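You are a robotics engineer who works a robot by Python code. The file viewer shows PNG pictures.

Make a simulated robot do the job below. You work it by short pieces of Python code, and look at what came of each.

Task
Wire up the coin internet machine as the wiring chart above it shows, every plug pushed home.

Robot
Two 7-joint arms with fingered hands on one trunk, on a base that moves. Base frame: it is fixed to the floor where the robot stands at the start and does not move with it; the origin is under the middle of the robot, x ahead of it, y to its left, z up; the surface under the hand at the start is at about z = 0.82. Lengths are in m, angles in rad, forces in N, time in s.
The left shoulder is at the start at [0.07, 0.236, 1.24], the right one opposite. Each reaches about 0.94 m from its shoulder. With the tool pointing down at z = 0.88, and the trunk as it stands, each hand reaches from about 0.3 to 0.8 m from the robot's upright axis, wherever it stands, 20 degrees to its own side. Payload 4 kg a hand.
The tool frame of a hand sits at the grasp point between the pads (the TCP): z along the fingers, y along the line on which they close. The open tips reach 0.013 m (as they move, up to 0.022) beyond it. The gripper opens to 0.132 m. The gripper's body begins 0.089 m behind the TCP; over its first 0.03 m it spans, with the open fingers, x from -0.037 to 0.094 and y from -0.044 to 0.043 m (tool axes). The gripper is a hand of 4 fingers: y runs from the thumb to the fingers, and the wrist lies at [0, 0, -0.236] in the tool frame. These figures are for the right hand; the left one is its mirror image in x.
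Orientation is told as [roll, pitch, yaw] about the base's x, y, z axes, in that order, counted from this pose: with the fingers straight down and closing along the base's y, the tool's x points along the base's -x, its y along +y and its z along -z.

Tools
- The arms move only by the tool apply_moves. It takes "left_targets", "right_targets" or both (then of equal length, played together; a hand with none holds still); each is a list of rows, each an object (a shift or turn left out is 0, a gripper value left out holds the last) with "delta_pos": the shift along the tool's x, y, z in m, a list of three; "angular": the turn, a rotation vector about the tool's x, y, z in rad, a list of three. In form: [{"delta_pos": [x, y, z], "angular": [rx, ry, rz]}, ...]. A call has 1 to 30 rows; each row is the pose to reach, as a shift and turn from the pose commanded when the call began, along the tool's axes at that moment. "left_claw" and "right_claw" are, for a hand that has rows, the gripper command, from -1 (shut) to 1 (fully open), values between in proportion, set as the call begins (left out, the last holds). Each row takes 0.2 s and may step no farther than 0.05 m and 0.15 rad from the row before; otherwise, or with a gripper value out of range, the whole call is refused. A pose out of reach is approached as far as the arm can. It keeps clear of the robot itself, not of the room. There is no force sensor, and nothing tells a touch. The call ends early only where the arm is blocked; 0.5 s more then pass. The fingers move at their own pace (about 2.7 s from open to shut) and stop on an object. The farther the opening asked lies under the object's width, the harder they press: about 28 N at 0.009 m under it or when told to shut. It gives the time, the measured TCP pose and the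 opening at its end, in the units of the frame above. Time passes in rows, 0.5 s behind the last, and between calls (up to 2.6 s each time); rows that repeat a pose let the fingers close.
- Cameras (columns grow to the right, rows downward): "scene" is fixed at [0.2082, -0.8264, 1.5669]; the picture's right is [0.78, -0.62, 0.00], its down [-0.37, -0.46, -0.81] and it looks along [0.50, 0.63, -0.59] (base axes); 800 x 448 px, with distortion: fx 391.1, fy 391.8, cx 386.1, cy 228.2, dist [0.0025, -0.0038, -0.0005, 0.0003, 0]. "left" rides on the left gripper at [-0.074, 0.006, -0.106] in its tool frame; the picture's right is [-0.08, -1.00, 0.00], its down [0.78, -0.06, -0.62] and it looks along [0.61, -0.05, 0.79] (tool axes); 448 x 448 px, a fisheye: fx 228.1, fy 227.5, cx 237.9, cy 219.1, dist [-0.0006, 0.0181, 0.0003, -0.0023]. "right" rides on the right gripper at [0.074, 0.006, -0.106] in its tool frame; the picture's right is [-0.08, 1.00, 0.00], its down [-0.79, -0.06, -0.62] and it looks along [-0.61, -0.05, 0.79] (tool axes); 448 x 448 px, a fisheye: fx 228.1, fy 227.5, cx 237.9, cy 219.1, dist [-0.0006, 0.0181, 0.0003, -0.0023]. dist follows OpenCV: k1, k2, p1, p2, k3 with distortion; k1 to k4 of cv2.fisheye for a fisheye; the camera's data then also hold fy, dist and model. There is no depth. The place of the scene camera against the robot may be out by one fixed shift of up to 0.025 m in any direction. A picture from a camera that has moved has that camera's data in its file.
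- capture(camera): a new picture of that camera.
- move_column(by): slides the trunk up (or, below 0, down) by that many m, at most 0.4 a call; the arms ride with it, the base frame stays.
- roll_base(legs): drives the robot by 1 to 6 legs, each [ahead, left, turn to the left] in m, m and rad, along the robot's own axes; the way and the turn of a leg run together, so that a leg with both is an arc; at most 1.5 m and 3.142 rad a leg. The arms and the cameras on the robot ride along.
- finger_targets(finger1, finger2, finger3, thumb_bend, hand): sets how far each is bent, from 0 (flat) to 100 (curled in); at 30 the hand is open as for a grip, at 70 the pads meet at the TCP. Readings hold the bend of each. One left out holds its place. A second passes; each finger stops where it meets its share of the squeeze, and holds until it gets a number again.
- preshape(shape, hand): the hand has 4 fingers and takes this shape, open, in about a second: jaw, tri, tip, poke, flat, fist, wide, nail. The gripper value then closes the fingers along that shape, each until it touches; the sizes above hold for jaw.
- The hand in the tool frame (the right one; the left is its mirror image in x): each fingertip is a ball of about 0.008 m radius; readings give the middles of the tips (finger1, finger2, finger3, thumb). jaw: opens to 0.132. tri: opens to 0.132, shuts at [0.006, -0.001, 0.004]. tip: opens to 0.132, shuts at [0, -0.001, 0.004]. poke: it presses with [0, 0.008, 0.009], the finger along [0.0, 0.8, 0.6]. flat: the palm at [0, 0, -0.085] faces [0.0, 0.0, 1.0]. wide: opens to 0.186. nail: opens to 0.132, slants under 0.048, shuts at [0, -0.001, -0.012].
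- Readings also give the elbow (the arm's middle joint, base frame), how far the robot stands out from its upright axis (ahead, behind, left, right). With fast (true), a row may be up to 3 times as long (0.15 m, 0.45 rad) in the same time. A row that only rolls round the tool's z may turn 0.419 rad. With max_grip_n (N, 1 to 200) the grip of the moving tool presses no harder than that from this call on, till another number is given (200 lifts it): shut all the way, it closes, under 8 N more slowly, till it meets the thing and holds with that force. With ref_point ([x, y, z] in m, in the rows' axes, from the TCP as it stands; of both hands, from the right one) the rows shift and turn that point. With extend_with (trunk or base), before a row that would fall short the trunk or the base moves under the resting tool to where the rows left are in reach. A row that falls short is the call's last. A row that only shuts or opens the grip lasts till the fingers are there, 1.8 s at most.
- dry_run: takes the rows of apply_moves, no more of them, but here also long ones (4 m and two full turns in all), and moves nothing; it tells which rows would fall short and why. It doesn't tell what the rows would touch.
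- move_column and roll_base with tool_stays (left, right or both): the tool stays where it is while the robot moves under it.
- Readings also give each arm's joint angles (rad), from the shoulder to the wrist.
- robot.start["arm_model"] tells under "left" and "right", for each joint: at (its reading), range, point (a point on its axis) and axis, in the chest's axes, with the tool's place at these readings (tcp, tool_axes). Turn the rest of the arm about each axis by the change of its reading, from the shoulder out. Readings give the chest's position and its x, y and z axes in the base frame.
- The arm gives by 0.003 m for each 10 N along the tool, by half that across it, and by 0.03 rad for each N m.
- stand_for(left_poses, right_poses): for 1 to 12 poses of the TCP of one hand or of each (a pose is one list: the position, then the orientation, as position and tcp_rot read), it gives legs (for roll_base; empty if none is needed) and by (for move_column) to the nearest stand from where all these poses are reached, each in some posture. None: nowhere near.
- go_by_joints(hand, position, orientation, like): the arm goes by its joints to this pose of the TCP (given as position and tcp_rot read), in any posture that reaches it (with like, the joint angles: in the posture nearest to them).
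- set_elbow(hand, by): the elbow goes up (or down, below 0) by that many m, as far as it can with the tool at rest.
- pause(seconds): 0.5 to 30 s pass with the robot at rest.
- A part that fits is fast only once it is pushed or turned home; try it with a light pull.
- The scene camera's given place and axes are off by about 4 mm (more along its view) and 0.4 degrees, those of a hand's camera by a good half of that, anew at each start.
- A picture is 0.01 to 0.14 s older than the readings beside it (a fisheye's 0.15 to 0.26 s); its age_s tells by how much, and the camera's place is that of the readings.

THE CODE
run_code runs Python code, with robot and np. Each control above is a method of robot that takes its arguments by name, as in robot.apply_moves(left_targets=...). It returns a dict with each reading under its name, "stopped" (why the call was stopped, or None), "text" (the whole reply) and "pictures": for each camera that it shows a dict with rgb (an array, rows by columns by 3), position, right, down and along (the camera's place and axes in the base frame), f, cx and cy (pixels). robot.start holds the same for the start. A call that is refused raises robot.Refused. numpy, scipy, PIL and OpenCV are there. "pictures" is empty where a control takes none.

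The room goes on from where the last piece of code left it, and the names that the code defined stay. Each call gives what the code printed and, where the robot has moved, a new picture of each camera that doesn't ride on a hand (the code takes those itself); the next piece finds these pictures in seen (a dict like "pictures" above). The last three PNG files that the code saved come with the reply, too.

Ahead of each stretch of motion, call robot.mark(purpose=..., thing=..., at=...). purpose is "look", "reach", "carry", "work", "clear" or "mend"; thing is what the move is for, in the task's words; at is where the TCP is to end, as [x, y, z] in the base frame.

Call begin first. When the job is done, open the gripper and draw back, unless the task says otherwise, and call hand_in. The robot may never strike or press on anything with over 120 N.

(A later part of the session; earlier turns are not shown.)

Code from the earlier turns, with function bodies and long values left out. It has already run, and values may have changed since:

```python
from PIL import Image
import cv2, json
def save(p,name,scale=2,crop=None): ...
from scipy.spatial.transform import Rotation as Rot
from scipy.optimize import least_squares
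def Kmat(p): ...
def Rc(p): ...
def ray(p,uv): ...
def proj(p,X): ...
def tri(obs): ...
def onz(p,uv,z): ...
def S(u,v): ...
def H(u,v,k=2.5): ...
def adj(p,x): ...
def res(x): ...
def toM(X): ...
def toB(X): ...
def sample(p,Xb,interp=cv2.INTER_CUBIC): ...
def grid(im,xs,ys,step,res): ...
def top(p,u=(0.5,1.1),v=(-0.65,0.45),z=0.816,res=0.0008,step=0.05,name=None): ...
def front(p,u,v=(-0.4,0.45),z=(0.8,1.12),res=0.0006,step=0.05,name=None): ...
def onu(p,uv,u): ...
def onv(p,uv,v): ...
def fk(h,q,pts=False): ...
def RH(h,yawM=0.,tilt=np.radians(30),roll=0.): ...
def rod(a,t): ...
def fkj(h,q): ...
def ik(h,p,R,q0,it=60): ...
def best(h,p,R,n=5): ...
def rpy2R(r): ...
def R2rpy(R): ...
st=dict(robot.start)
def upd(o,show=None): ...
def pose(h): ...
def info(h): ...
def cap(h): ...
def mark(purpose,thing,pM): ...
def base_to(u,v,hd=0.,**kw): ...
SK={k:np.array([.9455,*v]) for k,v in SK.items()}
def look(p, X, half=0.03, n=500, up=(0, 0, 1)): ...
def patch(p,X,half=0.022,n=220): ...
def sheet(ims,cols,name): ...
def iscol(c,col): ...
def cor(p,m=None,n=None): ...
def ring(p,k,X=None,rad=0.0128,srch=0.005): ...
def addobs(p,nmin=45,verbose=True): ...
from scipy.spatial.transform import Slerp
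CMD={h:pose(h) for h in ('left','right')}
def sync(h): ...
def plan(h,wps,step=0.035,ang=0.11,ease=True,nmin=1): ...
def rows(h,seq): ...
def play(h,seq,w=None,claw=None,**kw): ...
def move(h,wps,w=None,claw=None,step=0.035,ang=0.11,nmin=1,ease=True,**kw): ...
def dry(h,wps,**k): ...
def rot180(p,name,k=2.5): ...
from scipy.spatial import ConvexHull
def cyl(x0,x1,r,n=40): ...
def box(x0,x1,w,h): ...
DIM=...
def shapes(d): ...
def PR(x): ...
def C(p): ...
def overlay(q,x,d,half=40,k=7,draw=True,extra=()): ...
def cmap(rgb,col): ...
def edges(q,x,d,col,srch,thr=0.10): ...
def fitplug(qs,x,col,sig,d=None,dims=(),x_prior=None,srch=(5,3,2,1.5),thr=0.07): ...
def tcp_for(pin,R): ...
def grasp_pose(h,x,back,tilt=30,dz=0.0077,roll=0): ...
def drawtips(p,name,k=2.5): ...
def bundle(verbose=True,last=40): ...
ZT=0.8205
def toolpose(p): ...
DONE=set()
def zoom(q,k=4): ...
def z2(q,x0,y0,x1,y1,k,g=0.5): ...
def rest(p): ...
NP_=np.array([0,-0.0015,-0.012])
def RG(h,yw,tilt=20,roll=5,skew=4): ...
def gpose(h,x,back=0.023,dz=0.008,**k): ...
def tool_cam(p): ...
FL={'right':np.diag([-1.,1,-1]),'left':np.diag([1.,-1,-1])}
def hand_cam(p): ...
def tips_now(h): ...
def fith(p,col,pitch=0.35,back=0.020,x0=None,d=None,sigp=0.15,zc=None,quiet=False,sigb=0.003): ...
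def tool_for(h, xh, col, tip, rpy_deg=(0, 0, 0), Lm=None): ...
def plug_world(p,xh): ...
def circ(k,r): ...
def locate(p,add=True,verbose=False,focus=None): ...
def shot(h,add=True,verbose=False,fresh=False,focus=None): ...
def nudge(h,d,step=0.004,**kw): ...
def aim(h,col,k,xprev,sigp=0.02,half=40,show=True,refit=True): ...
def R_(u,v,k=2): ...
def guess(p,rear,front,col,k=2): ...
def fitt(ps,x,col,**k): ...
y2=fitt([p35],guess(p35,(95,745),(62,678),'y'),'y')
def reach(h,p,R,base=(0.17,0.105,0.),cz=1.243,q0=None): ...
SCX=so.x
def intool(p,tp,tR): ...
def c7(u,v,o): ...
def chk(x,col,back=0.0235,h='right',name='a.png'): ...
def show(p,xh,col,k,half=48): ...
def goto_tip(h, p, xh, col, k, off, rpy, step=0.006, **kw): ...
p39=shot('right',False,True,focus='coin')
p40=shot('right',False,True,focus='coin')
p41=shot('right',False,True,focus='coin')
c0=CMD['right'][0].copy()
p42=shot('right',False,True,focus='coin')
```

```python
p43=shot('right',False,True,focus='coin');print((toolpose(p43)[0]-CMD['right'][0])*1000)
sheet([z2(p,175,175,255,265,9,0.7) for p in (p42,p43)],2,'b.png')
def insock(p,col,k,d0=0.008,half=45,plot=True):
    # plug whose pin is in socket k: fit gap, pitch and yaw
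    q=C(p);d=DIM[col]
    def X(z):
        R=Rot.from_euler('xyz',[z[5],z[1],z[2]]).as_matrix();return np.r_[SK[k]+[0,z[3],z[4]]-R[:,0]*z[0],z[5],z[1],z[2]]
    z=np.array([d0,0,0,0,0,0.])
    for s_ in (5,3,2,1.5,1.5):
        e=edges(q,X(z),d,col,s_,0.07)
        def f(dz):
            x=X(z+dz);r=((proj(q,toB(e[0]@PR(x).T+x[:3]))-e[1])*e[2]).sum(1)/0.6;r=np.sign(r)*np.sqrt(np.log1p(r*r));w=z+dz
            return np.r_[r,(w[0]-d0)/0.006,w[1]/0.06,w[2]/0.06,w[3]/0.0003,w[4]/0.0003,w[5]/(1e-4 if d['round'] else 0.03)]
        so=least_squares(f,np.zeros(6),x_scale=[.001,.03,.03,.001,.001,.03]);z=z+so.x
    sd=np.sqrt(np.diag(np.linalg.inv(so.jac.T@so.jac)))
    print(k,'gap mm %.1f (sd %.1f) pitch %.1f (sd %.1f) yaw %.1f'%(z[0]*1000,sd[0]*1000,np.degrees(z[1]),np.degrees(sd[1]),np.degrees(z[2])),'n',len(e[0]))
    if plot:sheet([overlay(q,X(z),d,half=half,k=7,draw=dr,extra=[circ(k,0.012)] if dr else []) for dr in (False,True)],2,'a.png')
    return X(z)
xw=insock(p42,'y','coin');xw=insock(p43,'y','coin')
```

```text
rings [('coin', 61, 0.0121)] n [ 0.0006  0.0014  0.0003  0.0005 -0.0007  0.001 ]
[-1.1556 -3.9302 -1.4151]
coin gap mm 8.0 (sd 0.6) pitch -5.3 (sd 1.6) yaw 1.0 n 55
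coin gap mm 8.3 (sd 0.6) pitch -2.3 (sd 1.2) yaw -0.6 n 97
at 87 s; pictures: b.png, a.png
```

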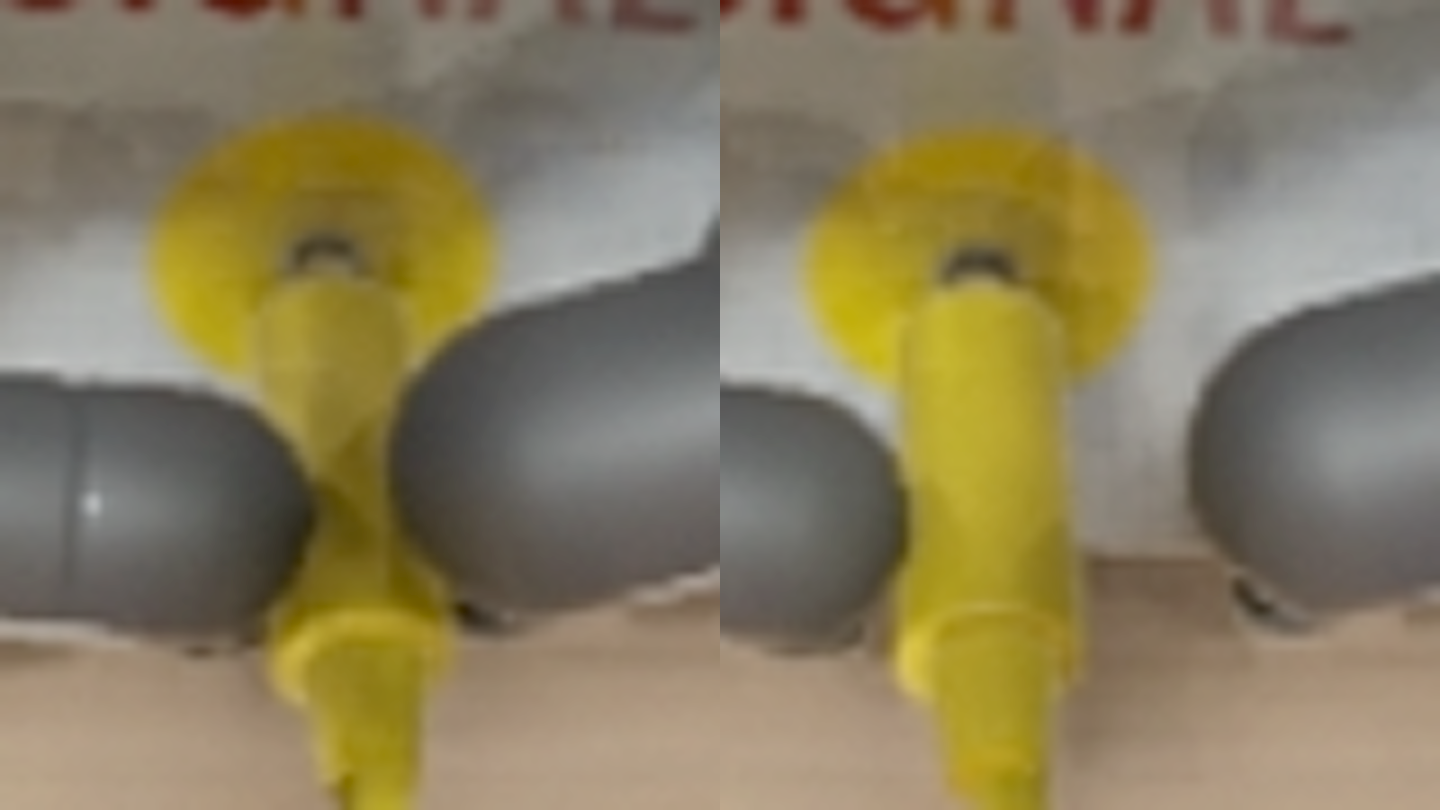

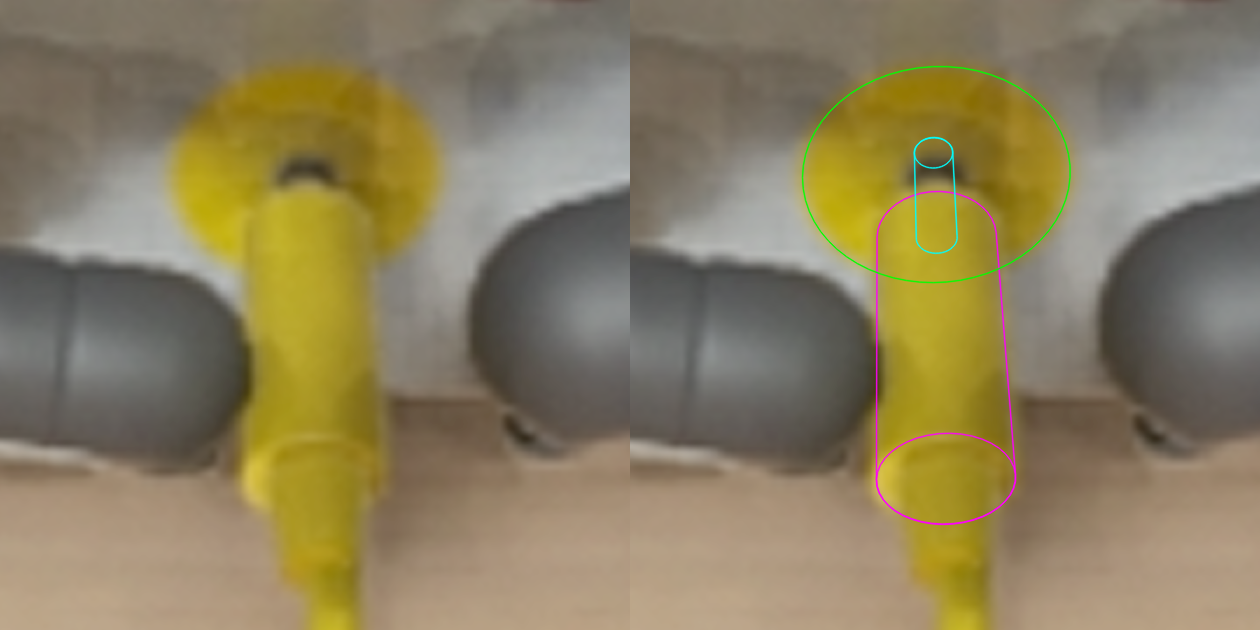

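```python
NB=np.array([0,-0.003,-0.011])   # middle of the two tips when shut, tool frame
Rp=RH('right',np.radians(4),np.radians(18),0)
bc=xw[:3]+PR(xw)@[-0.0274-0.0062,0,0];print(bc)
gp=bc-Rp@NB+[0,0,0.0005]
c0,Rc0=CMD['right']
mark('work','yellow cable plug',gp)
o=move('right',[(c0+[-0.008,0,-0.001],None),(gp,Rp)],step=0.006,ang=0.06)
o=play('right',[CMD['right']],w=0.0,max_grip_n=15);info('right');print(st['right_fingertips'])
```

```text
[ 0.899  -0.2179  0.8711]
right t 90.1 M [ 0.8995 -0.2128  0.8609] rpy [ 0.     -0.312   0.0742] w 0.0006 bend [11.0, 75.0, 14.0, 89.0] q [ 1.65  1.19 -1.95  1.55 -1.02 -0.15  0.62] elb [ 0.5803 -0.3807  1.2429]
[[0.0227, 0.0924, -0.0054], [0.0002, 0.0073, -0.0119], [-0.0232, 0.0887, -0.0004], [0.0003, -0.0094, -0.0133]]
at 90 s; pictures: scene
```

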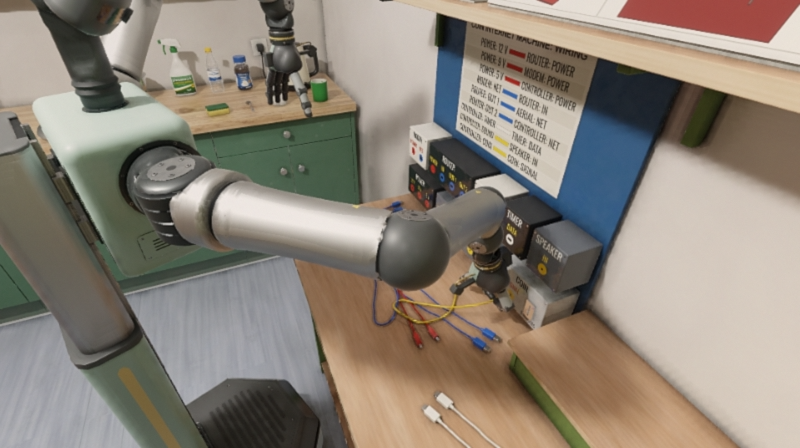

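```python
p44=shot('right',False,True,focus='coin');tp,tR=toolpose(p44);print((tp-CMD['right'][0])*1000,(tp+tR@NB-SK['coin'])*1000)
xw=insock(p44,'y','coin',half=50)
```

```text
rings [('cSND', 43, 0.0121), ('coin', 44, 0.0122)] n [ 0.0009  0.0003 -0.001  -0.0005  0.0008 -0.0003]
[-1.1399  1.0907  0.2624] [-42.9825   1.744   -0.6859]
coin gap mm 11.0 (sd 1.4) pitch 7.8 (sd 1.0) yaw -1.9 n 41
at 90 s; pictures: a.png
```

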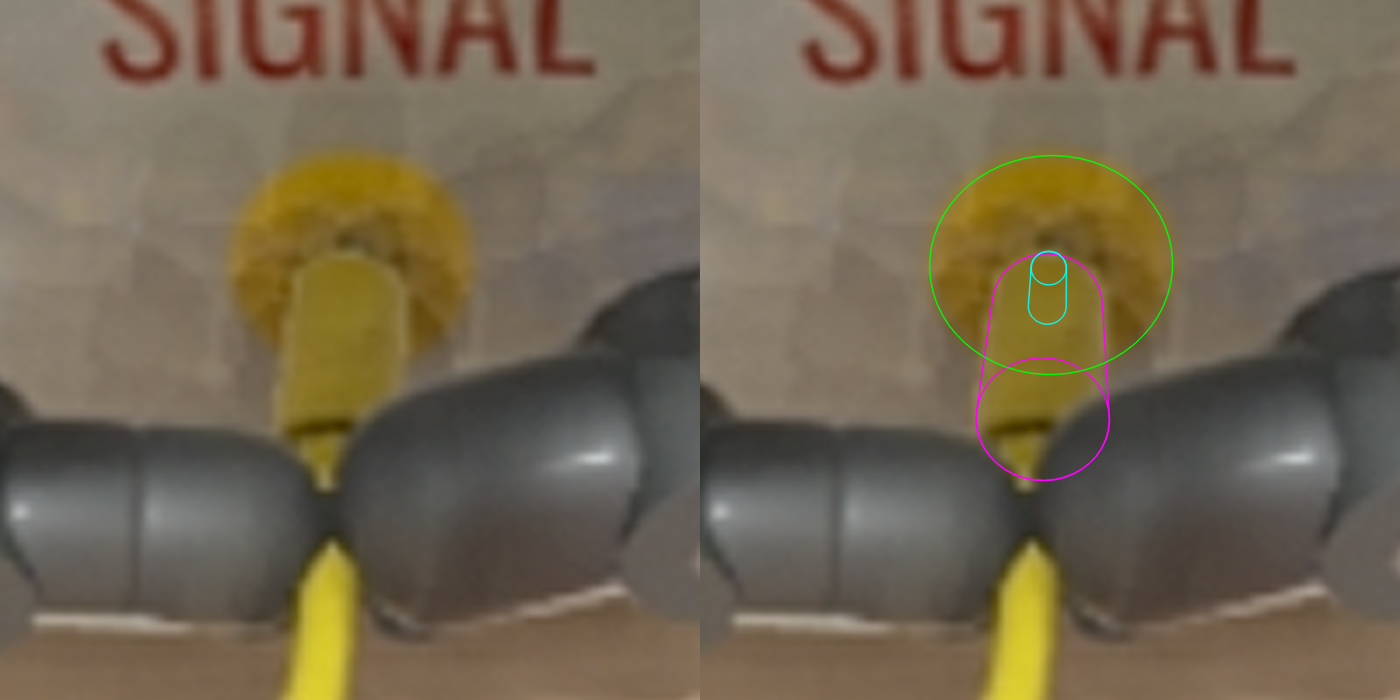

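```python
o=nudge('right',[0.012,-0.0005,0.0005],step=0.003,ease=False);info('right');print(st['right_fingertips'])
```

```text
right t 91.4 M [ 0.9031 -0.2154  0.861 ] rpy [-0.005  -0.305   0.0772] w 0.0012 bend [27.0, 75.0, 18.0, 90.0] q [ 1.65  1.17 -1.95  1.51 -1.02 -0.13  0.61] elb [ 0.5846 -0.3752  1.2446]
[[0.0231, 0.0767, 0.0041], [0.0002, 0.0073, -0.0119], [-0.0229, 0.0837, 0.0011], [0.0003, -0.0094, -0.0133]]
at 91 s; pictures: scene
```

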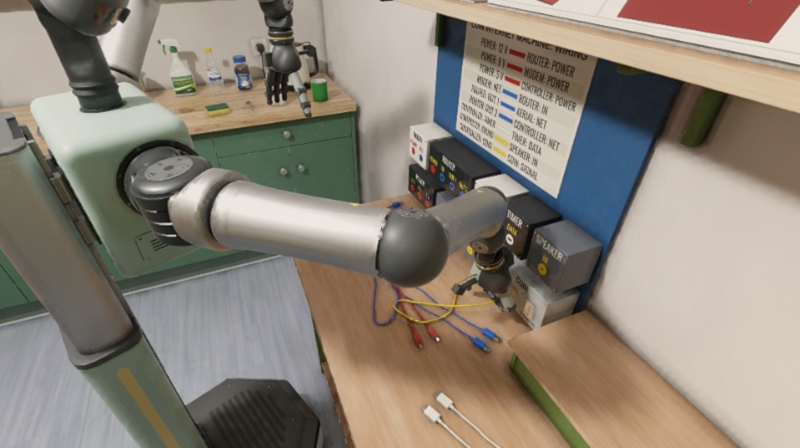

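```python
p45=shot('right',False,True,focus='coin');tp,tR=toolpose(p45);print((tp-CMD['right'][0])*1000,(tp+tR@NB-SK['coin'])*1000)
sheet([z2(p,170,160,260,265,8,0.7) for p in (p44,p45)],2,'b.png')
```

```text
rings [('cSND', 72, 0.0122), ('coin', 45, 0.0121)] n [ 0.0001  0.0007 -0.0002  0.0005  0.0002  0.0007]
[-10.3874   0.1237  -1.1268] [-40.1533   0.3141  -1.5409]
at 91 s; pictures: b.png
```

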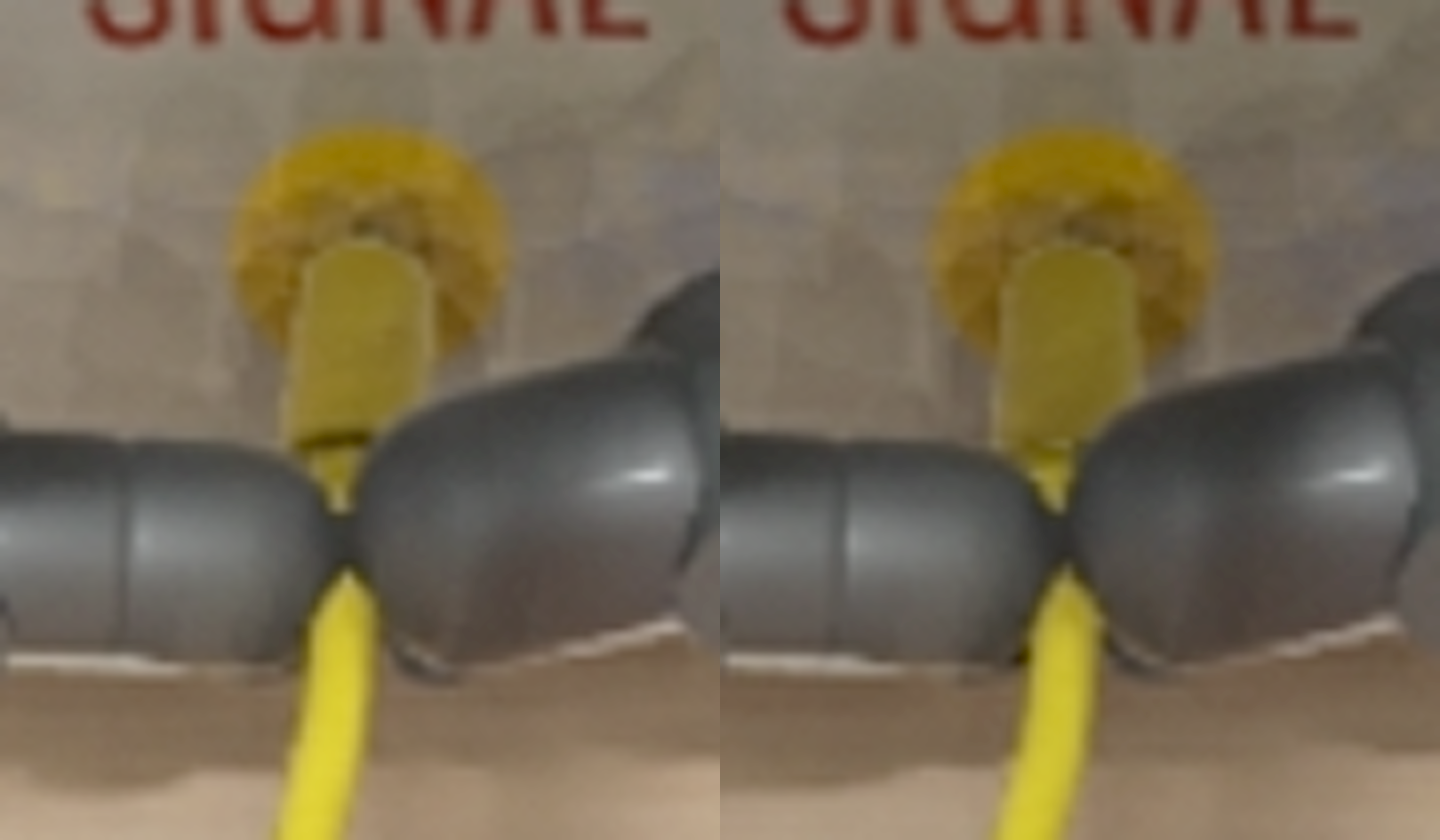

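```python
mark('clear','yellow cable plug',[0.895,-0.19,0.92])
o=nudge('right',[-0.011,0,0],step=0.005)
c0=CMD['right'][0].copy()
Rv=RH('right',np.radians(20),np.radians(5),0)
o=play('right',[CMD['right']],w=0.022)
o=move('right',[(c0+[-0.003,0,0.02],None),(np.array([0.893,-0.16,0.905]),Rv)],step=0.02);info('right')
```

```text
right t 95.4 M [ 0.8893 -0.1568  0.9055] rpy [ 0.003  -0.09    0.3472] w 0.0226 bend [0.0, 69.0, 1.0, 52.0] q [ 1.73  0.97 -1.93  1.36 -1.28  0.1   0.4 ] elb [ 0.6242 -0.3196  1.2723]
at 95 s; pictures: scene
```

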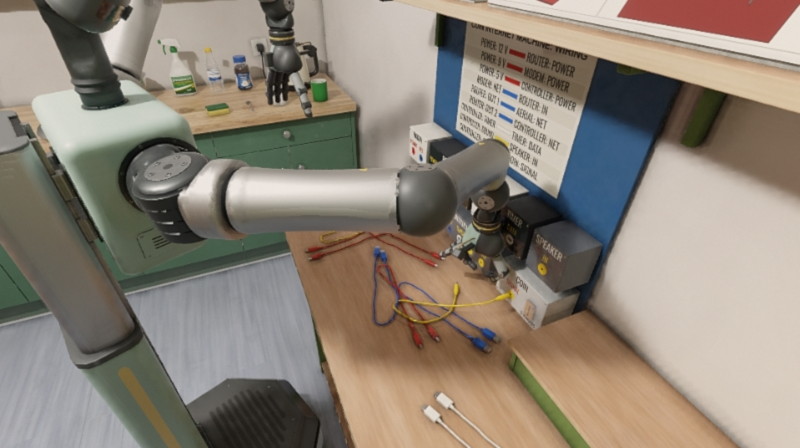

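```python
p46=shot('right',False,True,focus='coin');xw=insock(p46,'y','coin',half=36);rot180(p46,'b.png',2)
ps=adj(cap('scene'),SCX);Image.fromarray(np.hstack([overlay(ps,xw,DIM['y'],half=18,k=16,draw=dr)[::-1,::-1] for dr in (False,True)])).save('c.png')
```

```text
rings [('OUT2', 50, 0.0122), ('cCOIN', 52, 0.0121), ('coin', 26, 0.0118)] n [ 0.0006  0.0006 -0.0008 -0.0003  0.0002  0.0015]
coin gap mm 7.0 (sd 0.6) pitch 1.4 (sd 1.7) yaw -2.9 n 80
at 95 s; pictures: a.png, b.png, c.png
```

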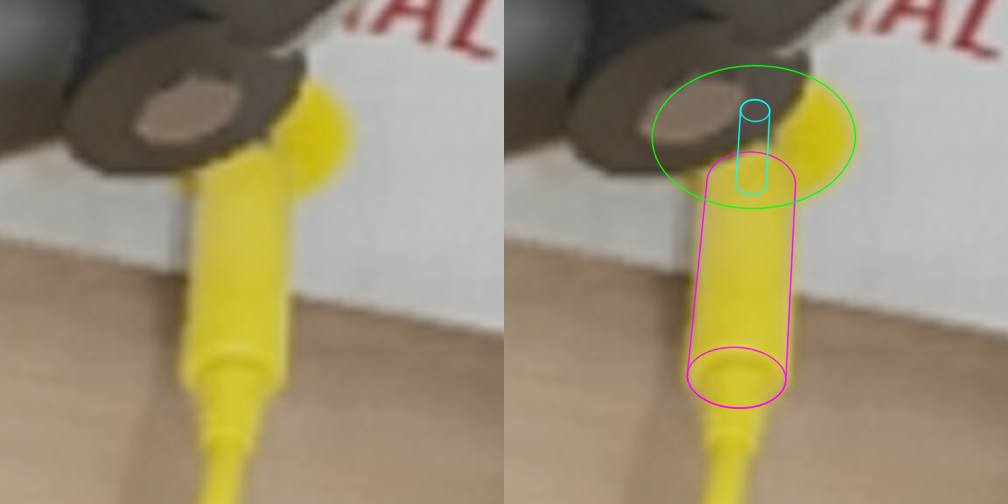

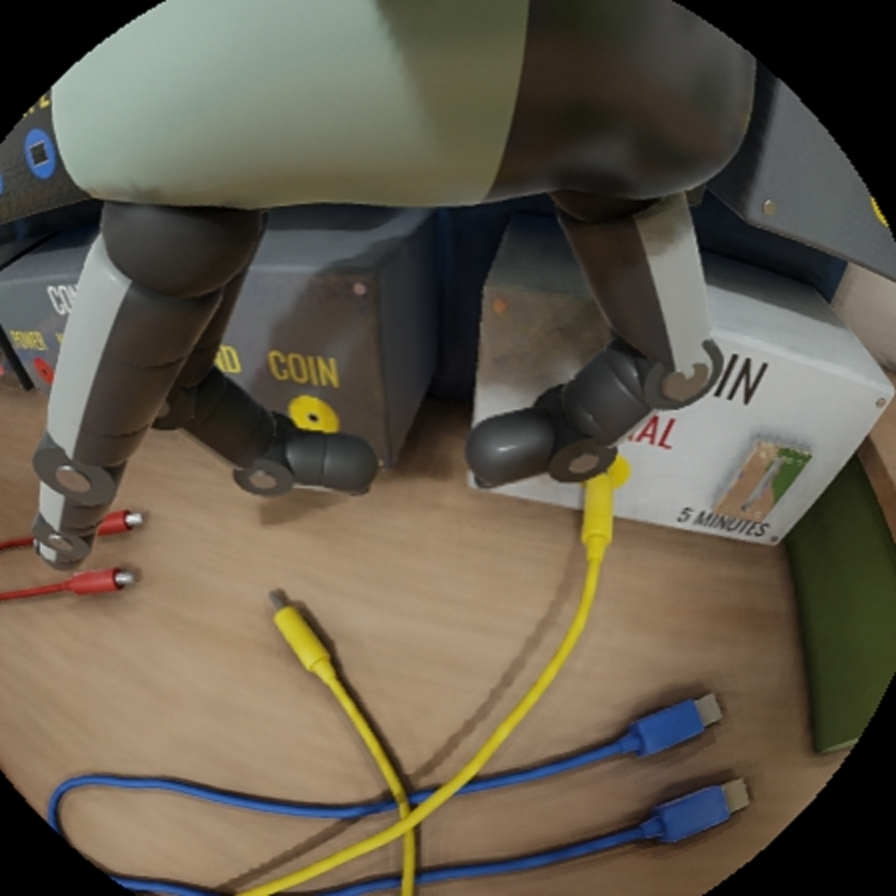

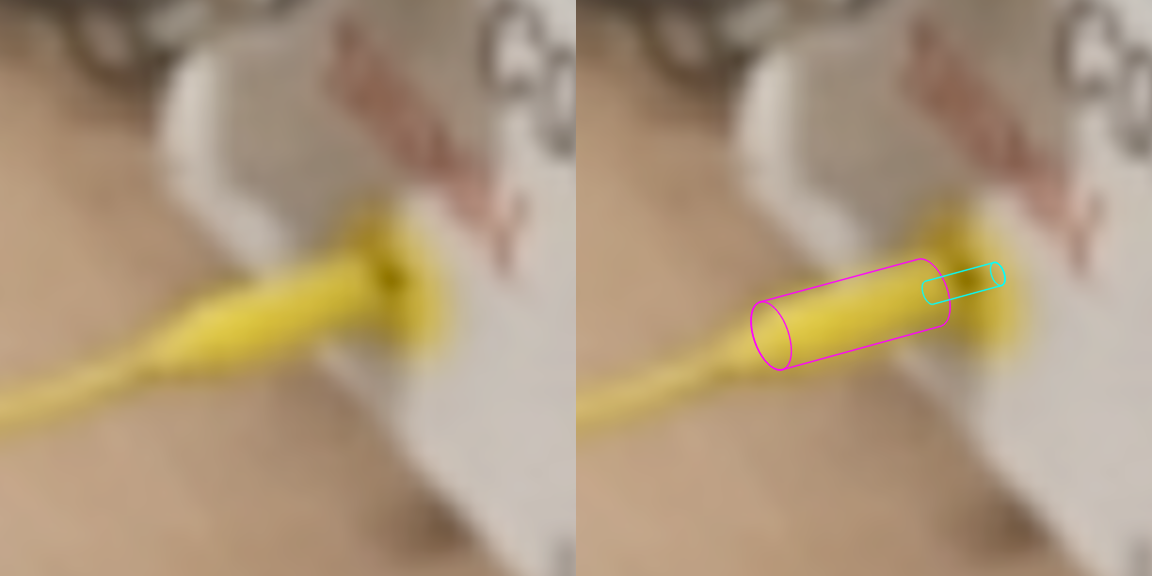

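```python
DONE.add('coin');DIM['y']['Lm']=0.013
y2=fitt([p46],y2,'y')
def gp_(x,back,tilt=8,roll=4,skew=0,dz=0.006,h='right'):
    R=RH(h,x[5]+np.radians(skew),np.radians(tilt),np.radians(roll));c=x[:3]+Rot.from_euler('z',x[5]).apply([-back,0,0]);c[2]=ZT+dz
    return c-R@NP_,R
g,Rg=gp_(y2,0.0243);print(g)
mark('reach','yellow cable plug',g)
o=move('right',[(g+[0,0,0.05],Rg),(g+[0,0,0.018],Rg)],step=0.025,w=0.02);info('right')
```

```text
fit [ 0.8676 -0.1024  0.826  -0.      0.0003  0.9644] sd [0.0002 0.0002 0.0003 0.0001 0.005  0.0097] n [83] {}
[ 0.8528 -0.1197  0.8148]
right t 97.6 M [ 0.8496 -0.1181  0.8321] rpy [ 0.075  -0.137   0.9592] w 0.0206 bend [0.0, 70.0, 1.0, 53.0] q [ 1.62  0.99 -1.99  1.44 -1.06  0.17 -0.13] elb [ 0.6224 -0.3212  1.2463]
at 98 s; pictures: scene
```

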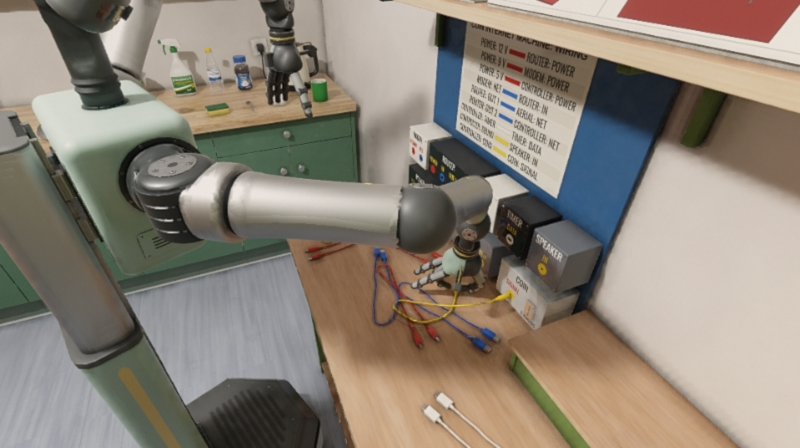

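```python
def refine_grasp(x,col,back,h='right',**k):
    p=shot(h,add=True);tp,tR=toolpose(p);x=fitt([p],x,col);off=tp-CMD[h][0];print('tool-cmd mm',(off*1000).round(1))
    g,Rg=gp_(x,back,h=h,**k);g[:2]-=off[:2];return p,x,g,Rg
p47,y2,g,Rg=refine_grasp(y2,'y',0.0243)
o=move('right',[(g,Rg)],step=0.008);info('right');rot180(p47,'b.png',2)
```

```text
fit [ 0.8672 -0.1031  0.8262 -0.      0.0012  0.9617] sd [0.0002 0.0003 0.0003 0.0001 0.0049 0.0065] n [100] {}
tool-cmd mm [-2.3  1.8  0.6]
right t 98.8 M [ 0.8539 -0.1205  0.8175] rpy [ 0.069  -0.14    0.9562] w 0.0208 bend [0.0, 70.0, 1.0, 53.0] q [ 1.58  0.97 -1.99  1.41 -1.03  0.16 -0.14] elb [ 0.6257 -0.3199  1.2353]
at 99 s; pictures: scene, b.png
```

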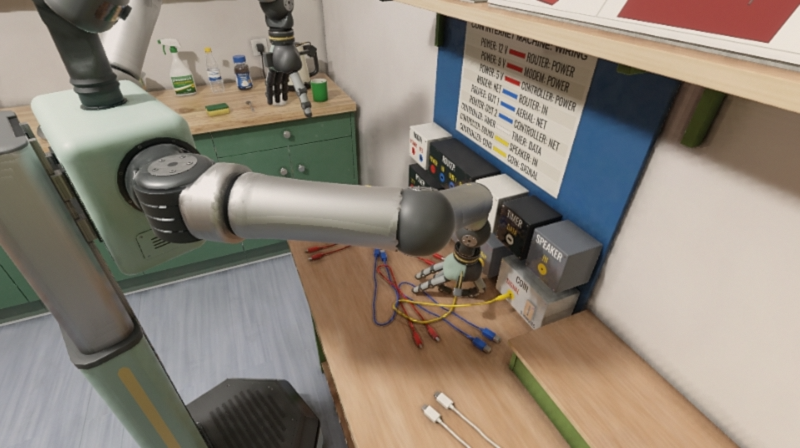

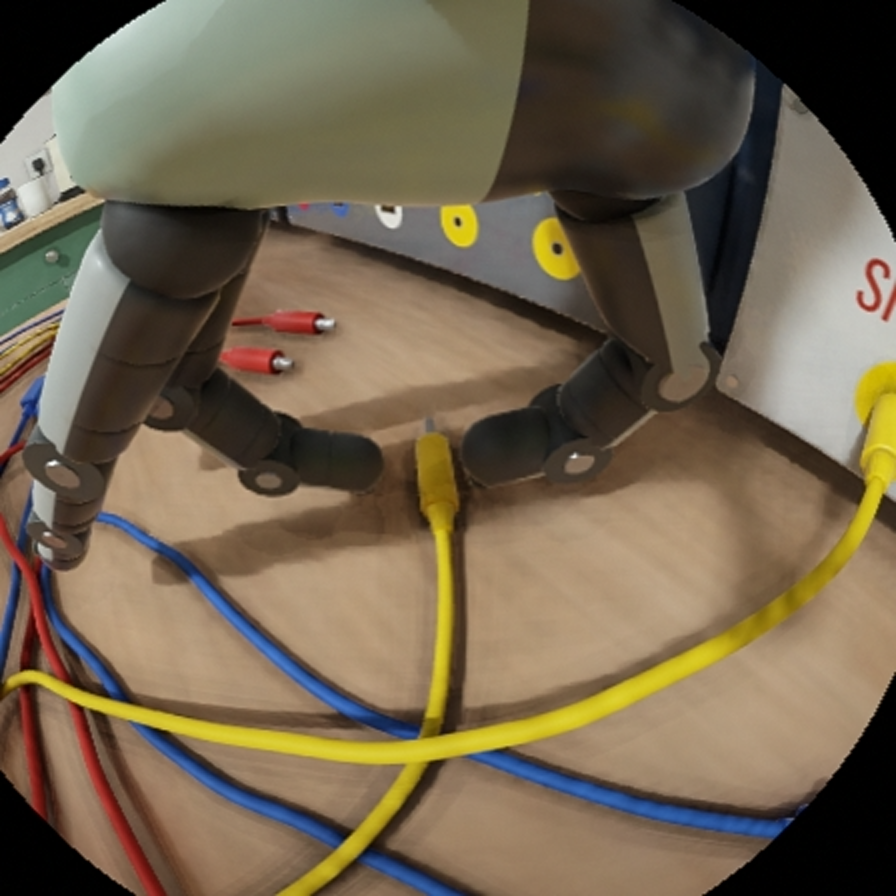

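```python
p48,y2=chk(y2,'y',0.0243)
```

```text
fit [ 0.8687 -0.1022  0.8264  0.     -0.0001  0.9579] sd [0.0002 0.0003 0.0003 0.0001 0.0048 0.0059] n [102] {}
tool-cmd mm [-0.4  1.8  3.4] tips h [0.0142, 0.0101, 0.0201, 0.0105] pinch-plug (plug axes) mm [-0.5 -1.   3.5]
at 99 s; pictures: a.png
```

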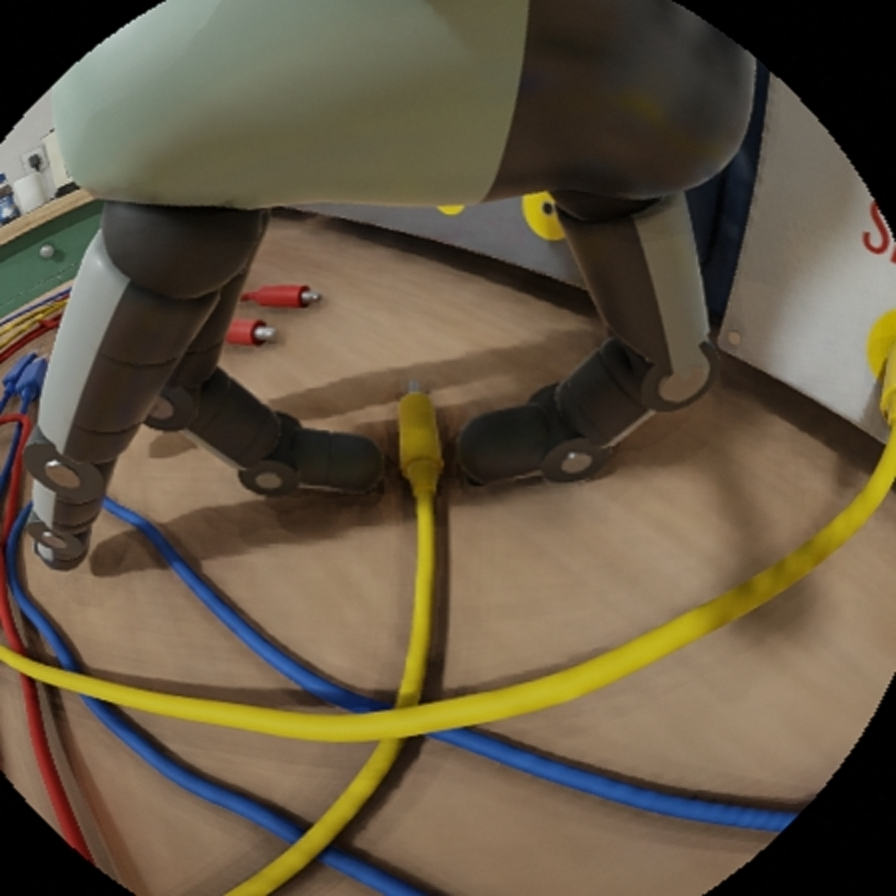

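```python
o=play('right',[CMD['right']],w=0.002,max_grip_n=5);info('right')
xv=np.array([0.023,-0.003,0.0045,0,0.11,0])
pt,Rt=tool_for('right',xv,'y',SK['cCOIN']-[0.012,0,0],(0,-2,3));pt=pt+[0.001,-0.0015,0]
mark('carry','yellow cable plug',pt)
g=CMD['right'][0].copy()
o=move('right',[(g+[0,0,0.016],None)],step=0.008,ease=False);info('right')
o=move('right',[((g+pt)/2+[-0.008,0,0.015],Slerp([0,1],Rot.from_matrix([Rg,Rt]))(0.55).as_matrix()),(pt,Rt)],step=0.02,w=0.002,max_grip_n=16);info('right');print(st['right_fingertips'])
```

```text
right t 100.3 M [ 0.8542 -0.1201  0.8173] rpy [ 0.069  -0.142   0.9562] w 0.0073 bend [8.0, 74.0, 10.0, 91.0] q [ 1.58  0.97 -1.99  1.41 -1.03  0.16 -0.14] elb [ 0.6268 -0.3189  1.2381]
right t 101.4 M [ 0.852  -0.1205  0.8306] rpy [ 0.071  -0.14    0.9562] w 0.0054 bend [23.0, 74.0, 21.0, 90.0] q [ 1.61  0.99 -1.98  1.43 -1.06  0.16 -0.14] elb [ 0.6256 -0.3237  1.2437]
right t 103.8 M [ 0.8921 -0.0914  0.8646] rpy [ 0.002  -0.149   0.0512] w 0.0035 bend [27.0, 74.0, 27.0, 90.0] q [ 1.61  0.87 -1.86  1.4  -1.21 -0.04  0.84] elb [ 0.6427 -0.2862  1.2438]
[[0.0229, 0.0775, 0.0041], [0.0001, 0.0084, -0.0104], [-0.0231, 0.0771, 0.0039], [0.0001, -0.0139, -0.0138]]
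at 104 s; pictures: scene
```

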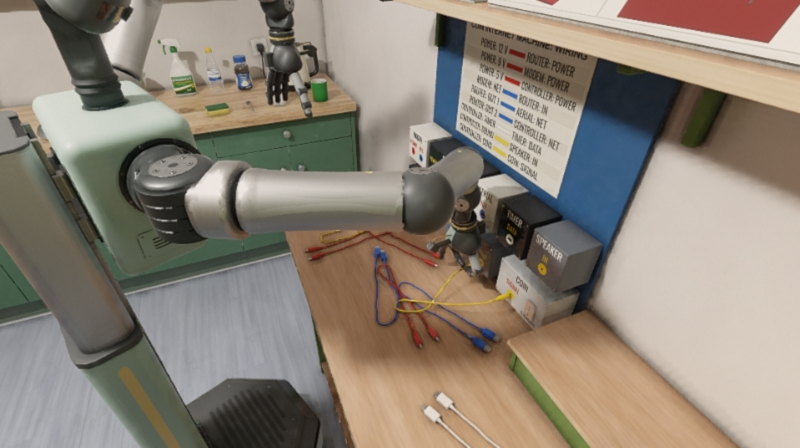

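```python
p49=shot('right',True,True,focus='cCOIN');x49=fith(p49,'y',0.1,0.022);e=show(p49,x49,'y','cCOIN');rot180(p49,'b.png',2)
```

```text
rings [('cNET', 56, 0.012), ('cCOIN', 64, 0.0121)] n [ 0.0004  0.001  -0.0008  0.0008  0.0004  0.0001]
in hand [ 0.0194 -0.0023  0.0096] deg [ 0.  -5.9  6.6] sd [0.0007 0.0001 0.0007 0.0001 0.0415 0.0125] back 0.0193 at pinch [ 0.0003 -0.0045  0.0077] n 75
tip-socket mm [-17.4   2.6   8.5] plug deg [ -0.8 -14.5   9.6] tool-cmd mm [-1.4  2.2  1. ]
at 104 s; pictures: a.png, b.png
```

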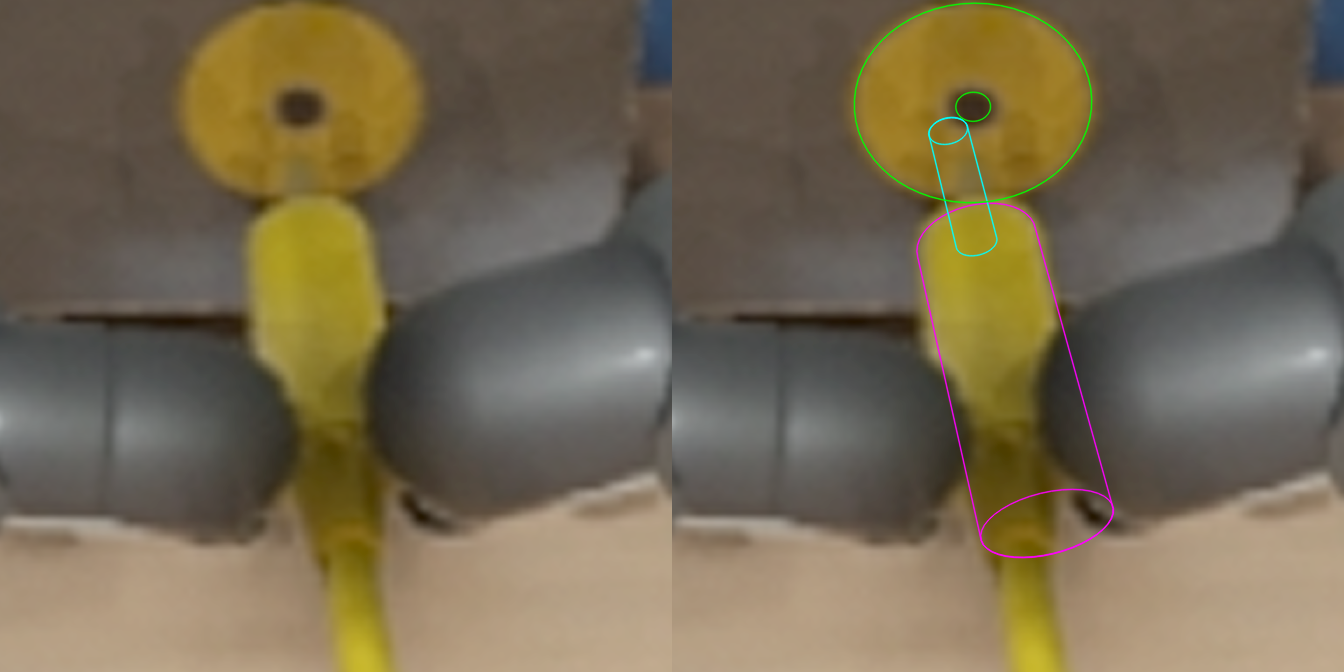

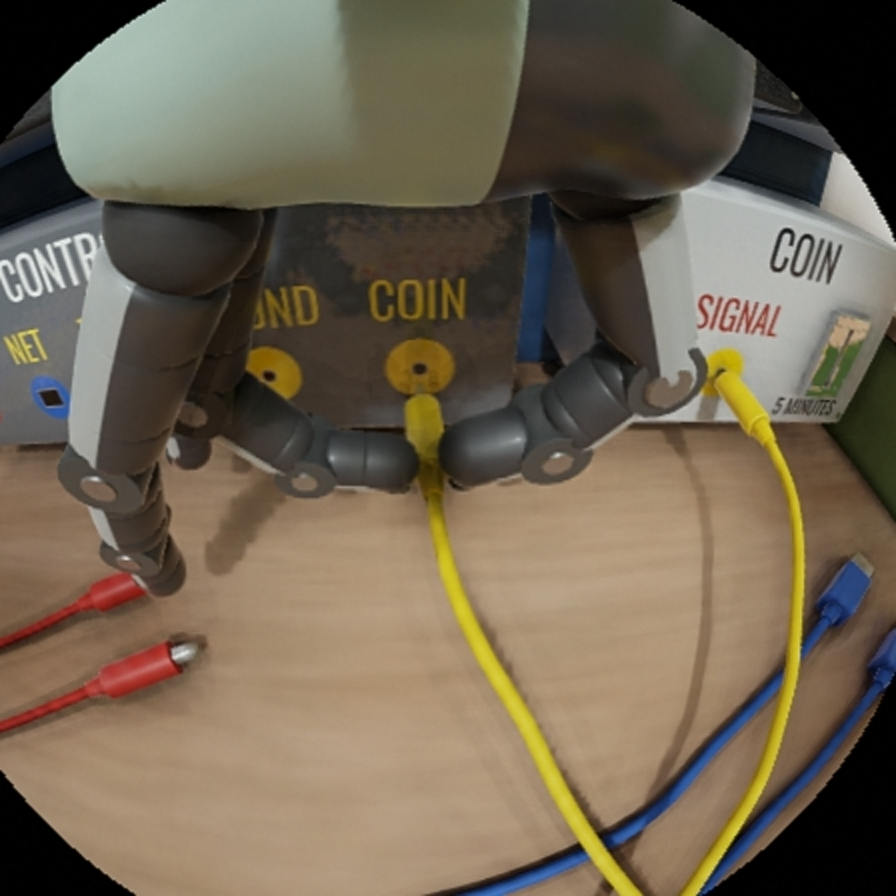

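```python
CX0,CY0,CK=165,160,7
def fromcrop(u,v): return np.array([447-(CX0+(u+.5)/CK-.5),447-(CY0+(v+.5)/CK-.5)])
def crop(p,q=None,x=None,d=None,extra=(),g=0.7):
    im=np.ascontiguousarray(z2(p,CX0,CY0,CX0+100,CY0+115,CK,g))
    if q is None:return im
    def T(X):
        uv=proj(q,toB(X));return np.c_[(447-uv[:,0]-CX0+.5)*CK-.5,(447-uv[:,1]-CY0+.5)*CK-.5]
    def poly(uv,col):cv2.polylines(im,[np.round(uv*16).astype(np.int32)],True,col,1,cv2.LINE_AA,4)
    if x is not None:
        for V,col in zip(shapes(d),[(255,0,255),(0,255,255)]):
            uv=T(V@PR(x).T+x[:3]);n=len(V)//2;poly(uv[ConvexHull(uv).vertices],col)
            e=uv[:n] if col[0] else uv[n:];poly(e[ConvexHull(e).vertices],col)
    for X in extra:poly(T(X),(0,255,0))
    return im
def fingermask(p):
    q=hand_cam(p);m=np.zeros((448,448),np.uint8)
    for t,sg in ((p['tips'][1],1),(p['tips'][3],-1)):
        for a in np.linspace(0,0.022,8):
            X=toB(FL[p['h']]@(t+[0,sg*a,-a*(0.1 if sg>0 else 0.3)]));uv=proj(q,X);r=0.0093/np.linalg.norm(X-q['position'])*228
            cv2.circle(m,(int(round(uv[0])),int(round(uv[1]))),int(round(r)),1,-1)
    return m
def edges2(p,q,x,d,col,s_):
    e=edges(q,x,d,col,s_,0.07);m=fingermask(p)
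    uv=np.clip(np.round(e[1]).astype(int),0,447);uv0=np.clip(np.round(proj(q,toB(e[0]@PR(x).T+x[:3]))).astype(int),0,447)
    ok=(m[uv[:,1],uv[:,0]]==0)&(m[uv0[:,1],uv0[:,0]]==0)
    ok&=~((e[0][:,0]<-d['L']+1e-4)&(abs(e[0][:,1])<0.004))
    return [a[ok] for a in e]
def fith(p,col,pitch=0.1,back=0.022,x0=None,sigp=0.1,zc=None,sigb=0.003,rim=None,tip=None,sigz=0.0008):
    q=hand_cam(p);d=DIM[col];tp=p['tips']
    zc=-(tp[1][2]+tp[3][2])/2-ZOFF[col] if zc is None else zc
    c0=np.array([0,(tp[1][1]+tp[3][1])/2*(1 if p['h']=='right' else -1),zc])
    x=np.r_[c0+Rot.from_euler('y',pitch).apply([back,0,0]),0,pitch,0] if x0 is None else np.array(x0)
    for s_ in ((5,3,2,1.5,1.5) if x0 is None else (3,2,1.5,1.5)):
        e=edges2(p,q,x,d,col,s_)
        def f(dz):
            z=x+dz;r=((proj(q,toB(e[0]@PR(z).T+z[:3]))-e[1])*e[2]).sum(1)/0.6;r=np.sign(r)*np.sqrt(np.log1p(r*r))
            ax=PR(z)[:,0];t=(c0-z[:3])@ax;dv=z[:3]+t*ax-c0;ex=[]
            if rim is not None:ex+=list((proj(q,toB(z[:3]+PR(z)@[-d['L']+0.0003,0,d['H']/2-0.0003]))-fromcrop(*rim))/[0.7,0.3])
            if tip is not None:ex+=list((proj(q,toB(z[:3]+PR(z)@[d['Lm'],0,d['Hm']/2*(0.4 if col=='y' else 1)]))-fromcrop(*tip))/[0.3,0.3])
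            return np.r_[r,ex,dv[1]/0.001,np.hypot(dv[0],dv[2])*np.sign(dv[2])/sigz,(t+back)/sigb,z[3]/(1e-4 if d['round'] else 0.1),(z[4]-pitch)/sigp,z[5]/0.1]
        so=least_squares(f,np.zeros(6),x_scale=[.001]*3+[.03]*3);x=x+so.x
    sd=np.sqrt(np.diag(np.linalg.inv(so.jac.T@so.jac)));ax=PR(x)[:,0];t=(c0-x[:3])@ax
    print('in hand',x[:3],'deg',np.degrees(x[3:]).round(1),'sd deg',np.degrees(sd[3:]).round(1),'back %.4f'%-t,'z at pinch %.4f (%.4f)'%((x[:3]+t*ax)[2],zc),'n',len(e[0]))
    return x
ZOFF={'y':0.0047,'r':0.004,'b':0.004,'w':0.004}
def show(p,xh,col,k,name='a.png'):
    h=p['h'];xw=plug_world(p,xh);e=xw[:3]+PR(xw)@[DIM[col]['Lm'],0,0]-SK[k]
    print('tip-socket mm',(e*1000).round(1),'plug deg',np.degrees(xw[3:]).round(1),'tool-cmd mm',((toolpose(p)[0]-CMD[h][0])*1000).round(1))
    d=DIM[col];ex=[circ(k,0.012),circ(k,d['Wm']/2) if d['round'] else SK[k]+np.array([[0,1,1],[0,1,-1],[0,-1,-1],[0,-1,1]])*[0,d['Wm']/2,d['Hm']/2]]
    sheet([crop(p),crop(p,C(p),xw,d,ex)],2,name);return e
x49=fith(p49,'y',0.15,0.025);e=show(p49,x49,'y','cCOIN')
xw=insock(p49,'y','coin',plot=False)
Image.fromarray(np.hstack([overlay(C(p49),xw,DIM['y'],half=30,k=10,draw=dr,extra=[circ('coin',0.012)] if dr else []) for dr in (False,True)])).save('b.png')
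```

```text
in hand [ 0.0218 -0.0029  0.0067] deg [-0.   2.5 -0.1] sd deg [0.  3.1 1.4] back 0.0218 z at pinch 0.0077 (0.0074) n 45
tip-socket mm [-14.1   0.7   4.1] plug deg [ 0.2 -6.2  2.8] tool-cmd mm [-1.4  2.2  1. ]
coin gap mm 6.4 (sd 0.6) pitch -1.2 (sd 1.2) yaw -3.1 n 77
at 104 s; pictures: a.png, b.png
```

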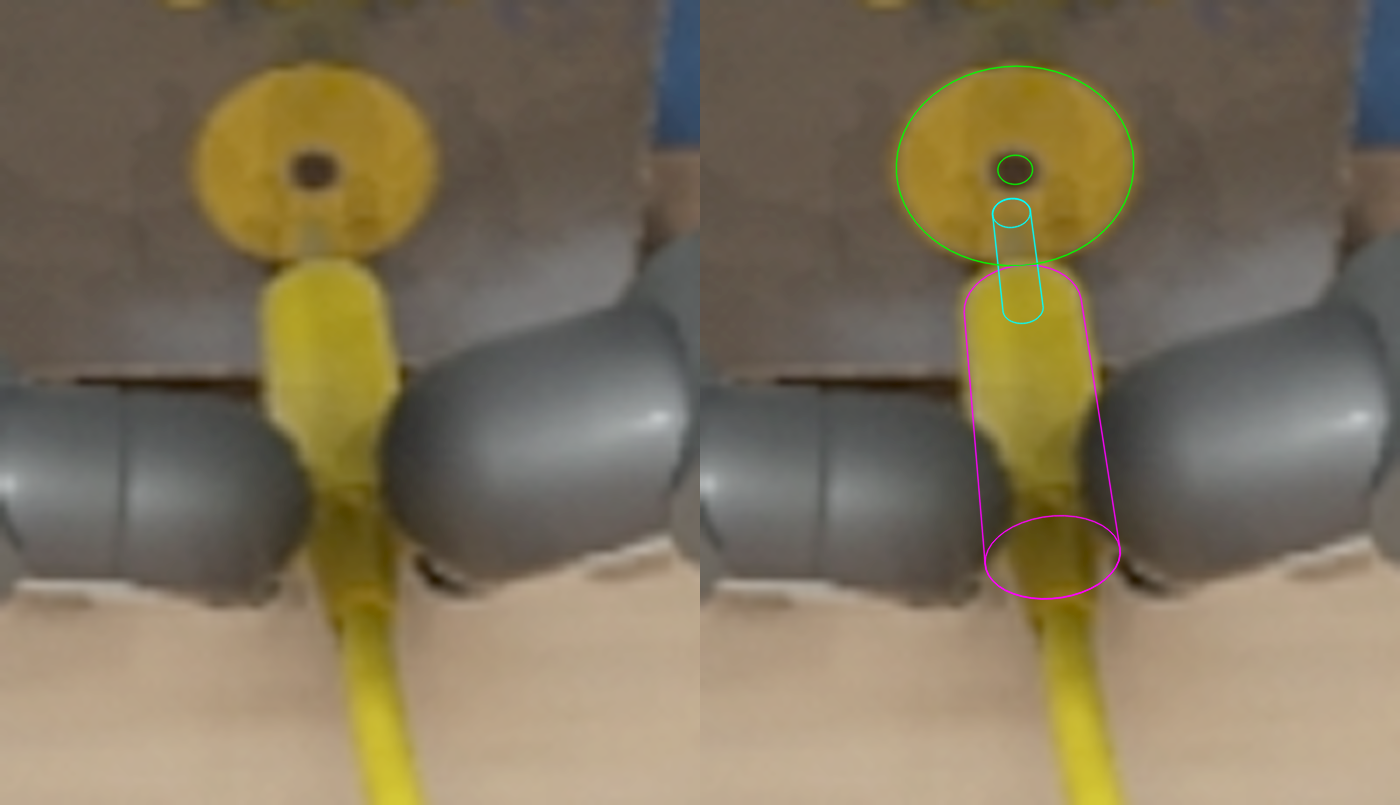

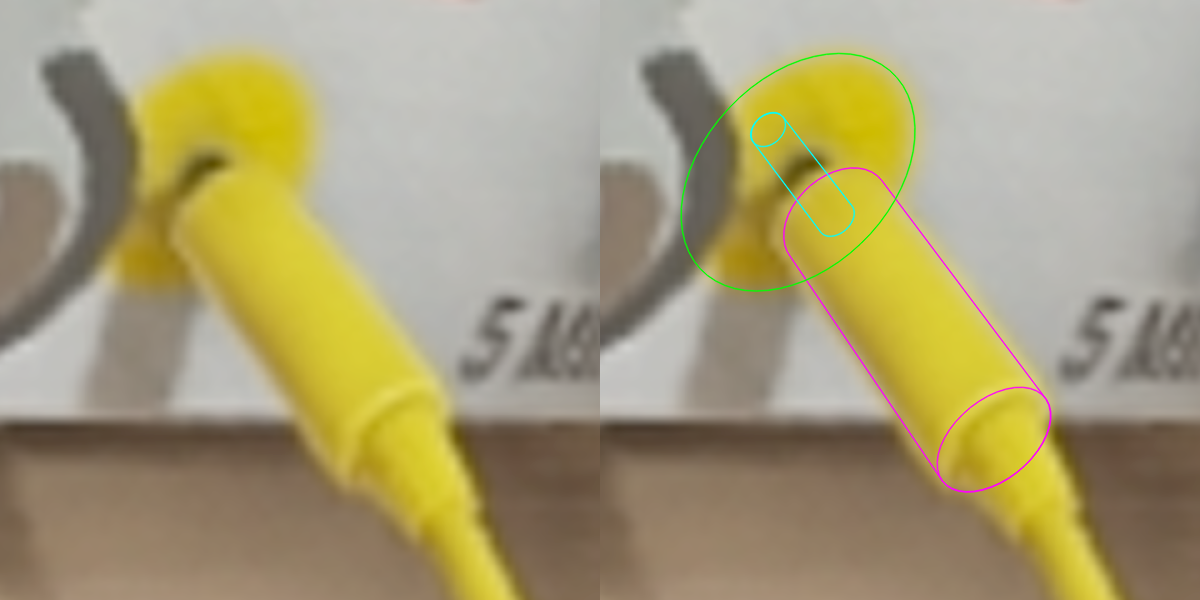

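```python
x49=fith(p49,'y',0.15,0.025,rim=(343,483),tip=(313,217));e=show(p49,x49,'y','cCOIN')
mark('work','yellow cable plug',SK['cCOIN']-[0.025,0,0.007])
o=goto_tip('right',p49,x49,'y','cCOIN',[-0.003,0,0],(0,0,1.5));info('right');print(st['right_fingertips'])
```

```text
in hand [ 0.0238 -0.003   0.0046] deg [-0.   7.7 -1. ] sd deg [0.  0.5 0.5] back 0.0239 z at pinch 0.0078 (0.0074) n 45
tip-socket mm [-11.7   0.4   1.2] plug deg [ 0.4 -1.   1.9] tool-cmd mm [-1.4  2.2  1. ]
right t 104.5 M [ 0.9018 -0.0921  0.8652] rpy [-0.006  -0.131   0.0532] w 0.0035 bend [27.0, 74.0, 27.0, 90.0] q [ 1.61  0.83 -1.87  1.32 -1.23 -0.01  0.8 ] elb [ 0.65   -0.2721  1.2472]
[[0.0229, 0.0775, 0.0041], [0.0001, 0.0084, -0.0104], [-0.0231, 0.0771, 0.0039], [0.0001, -0.0139, -0.0138]]
at 105 s; pictures: scene, a.png
```

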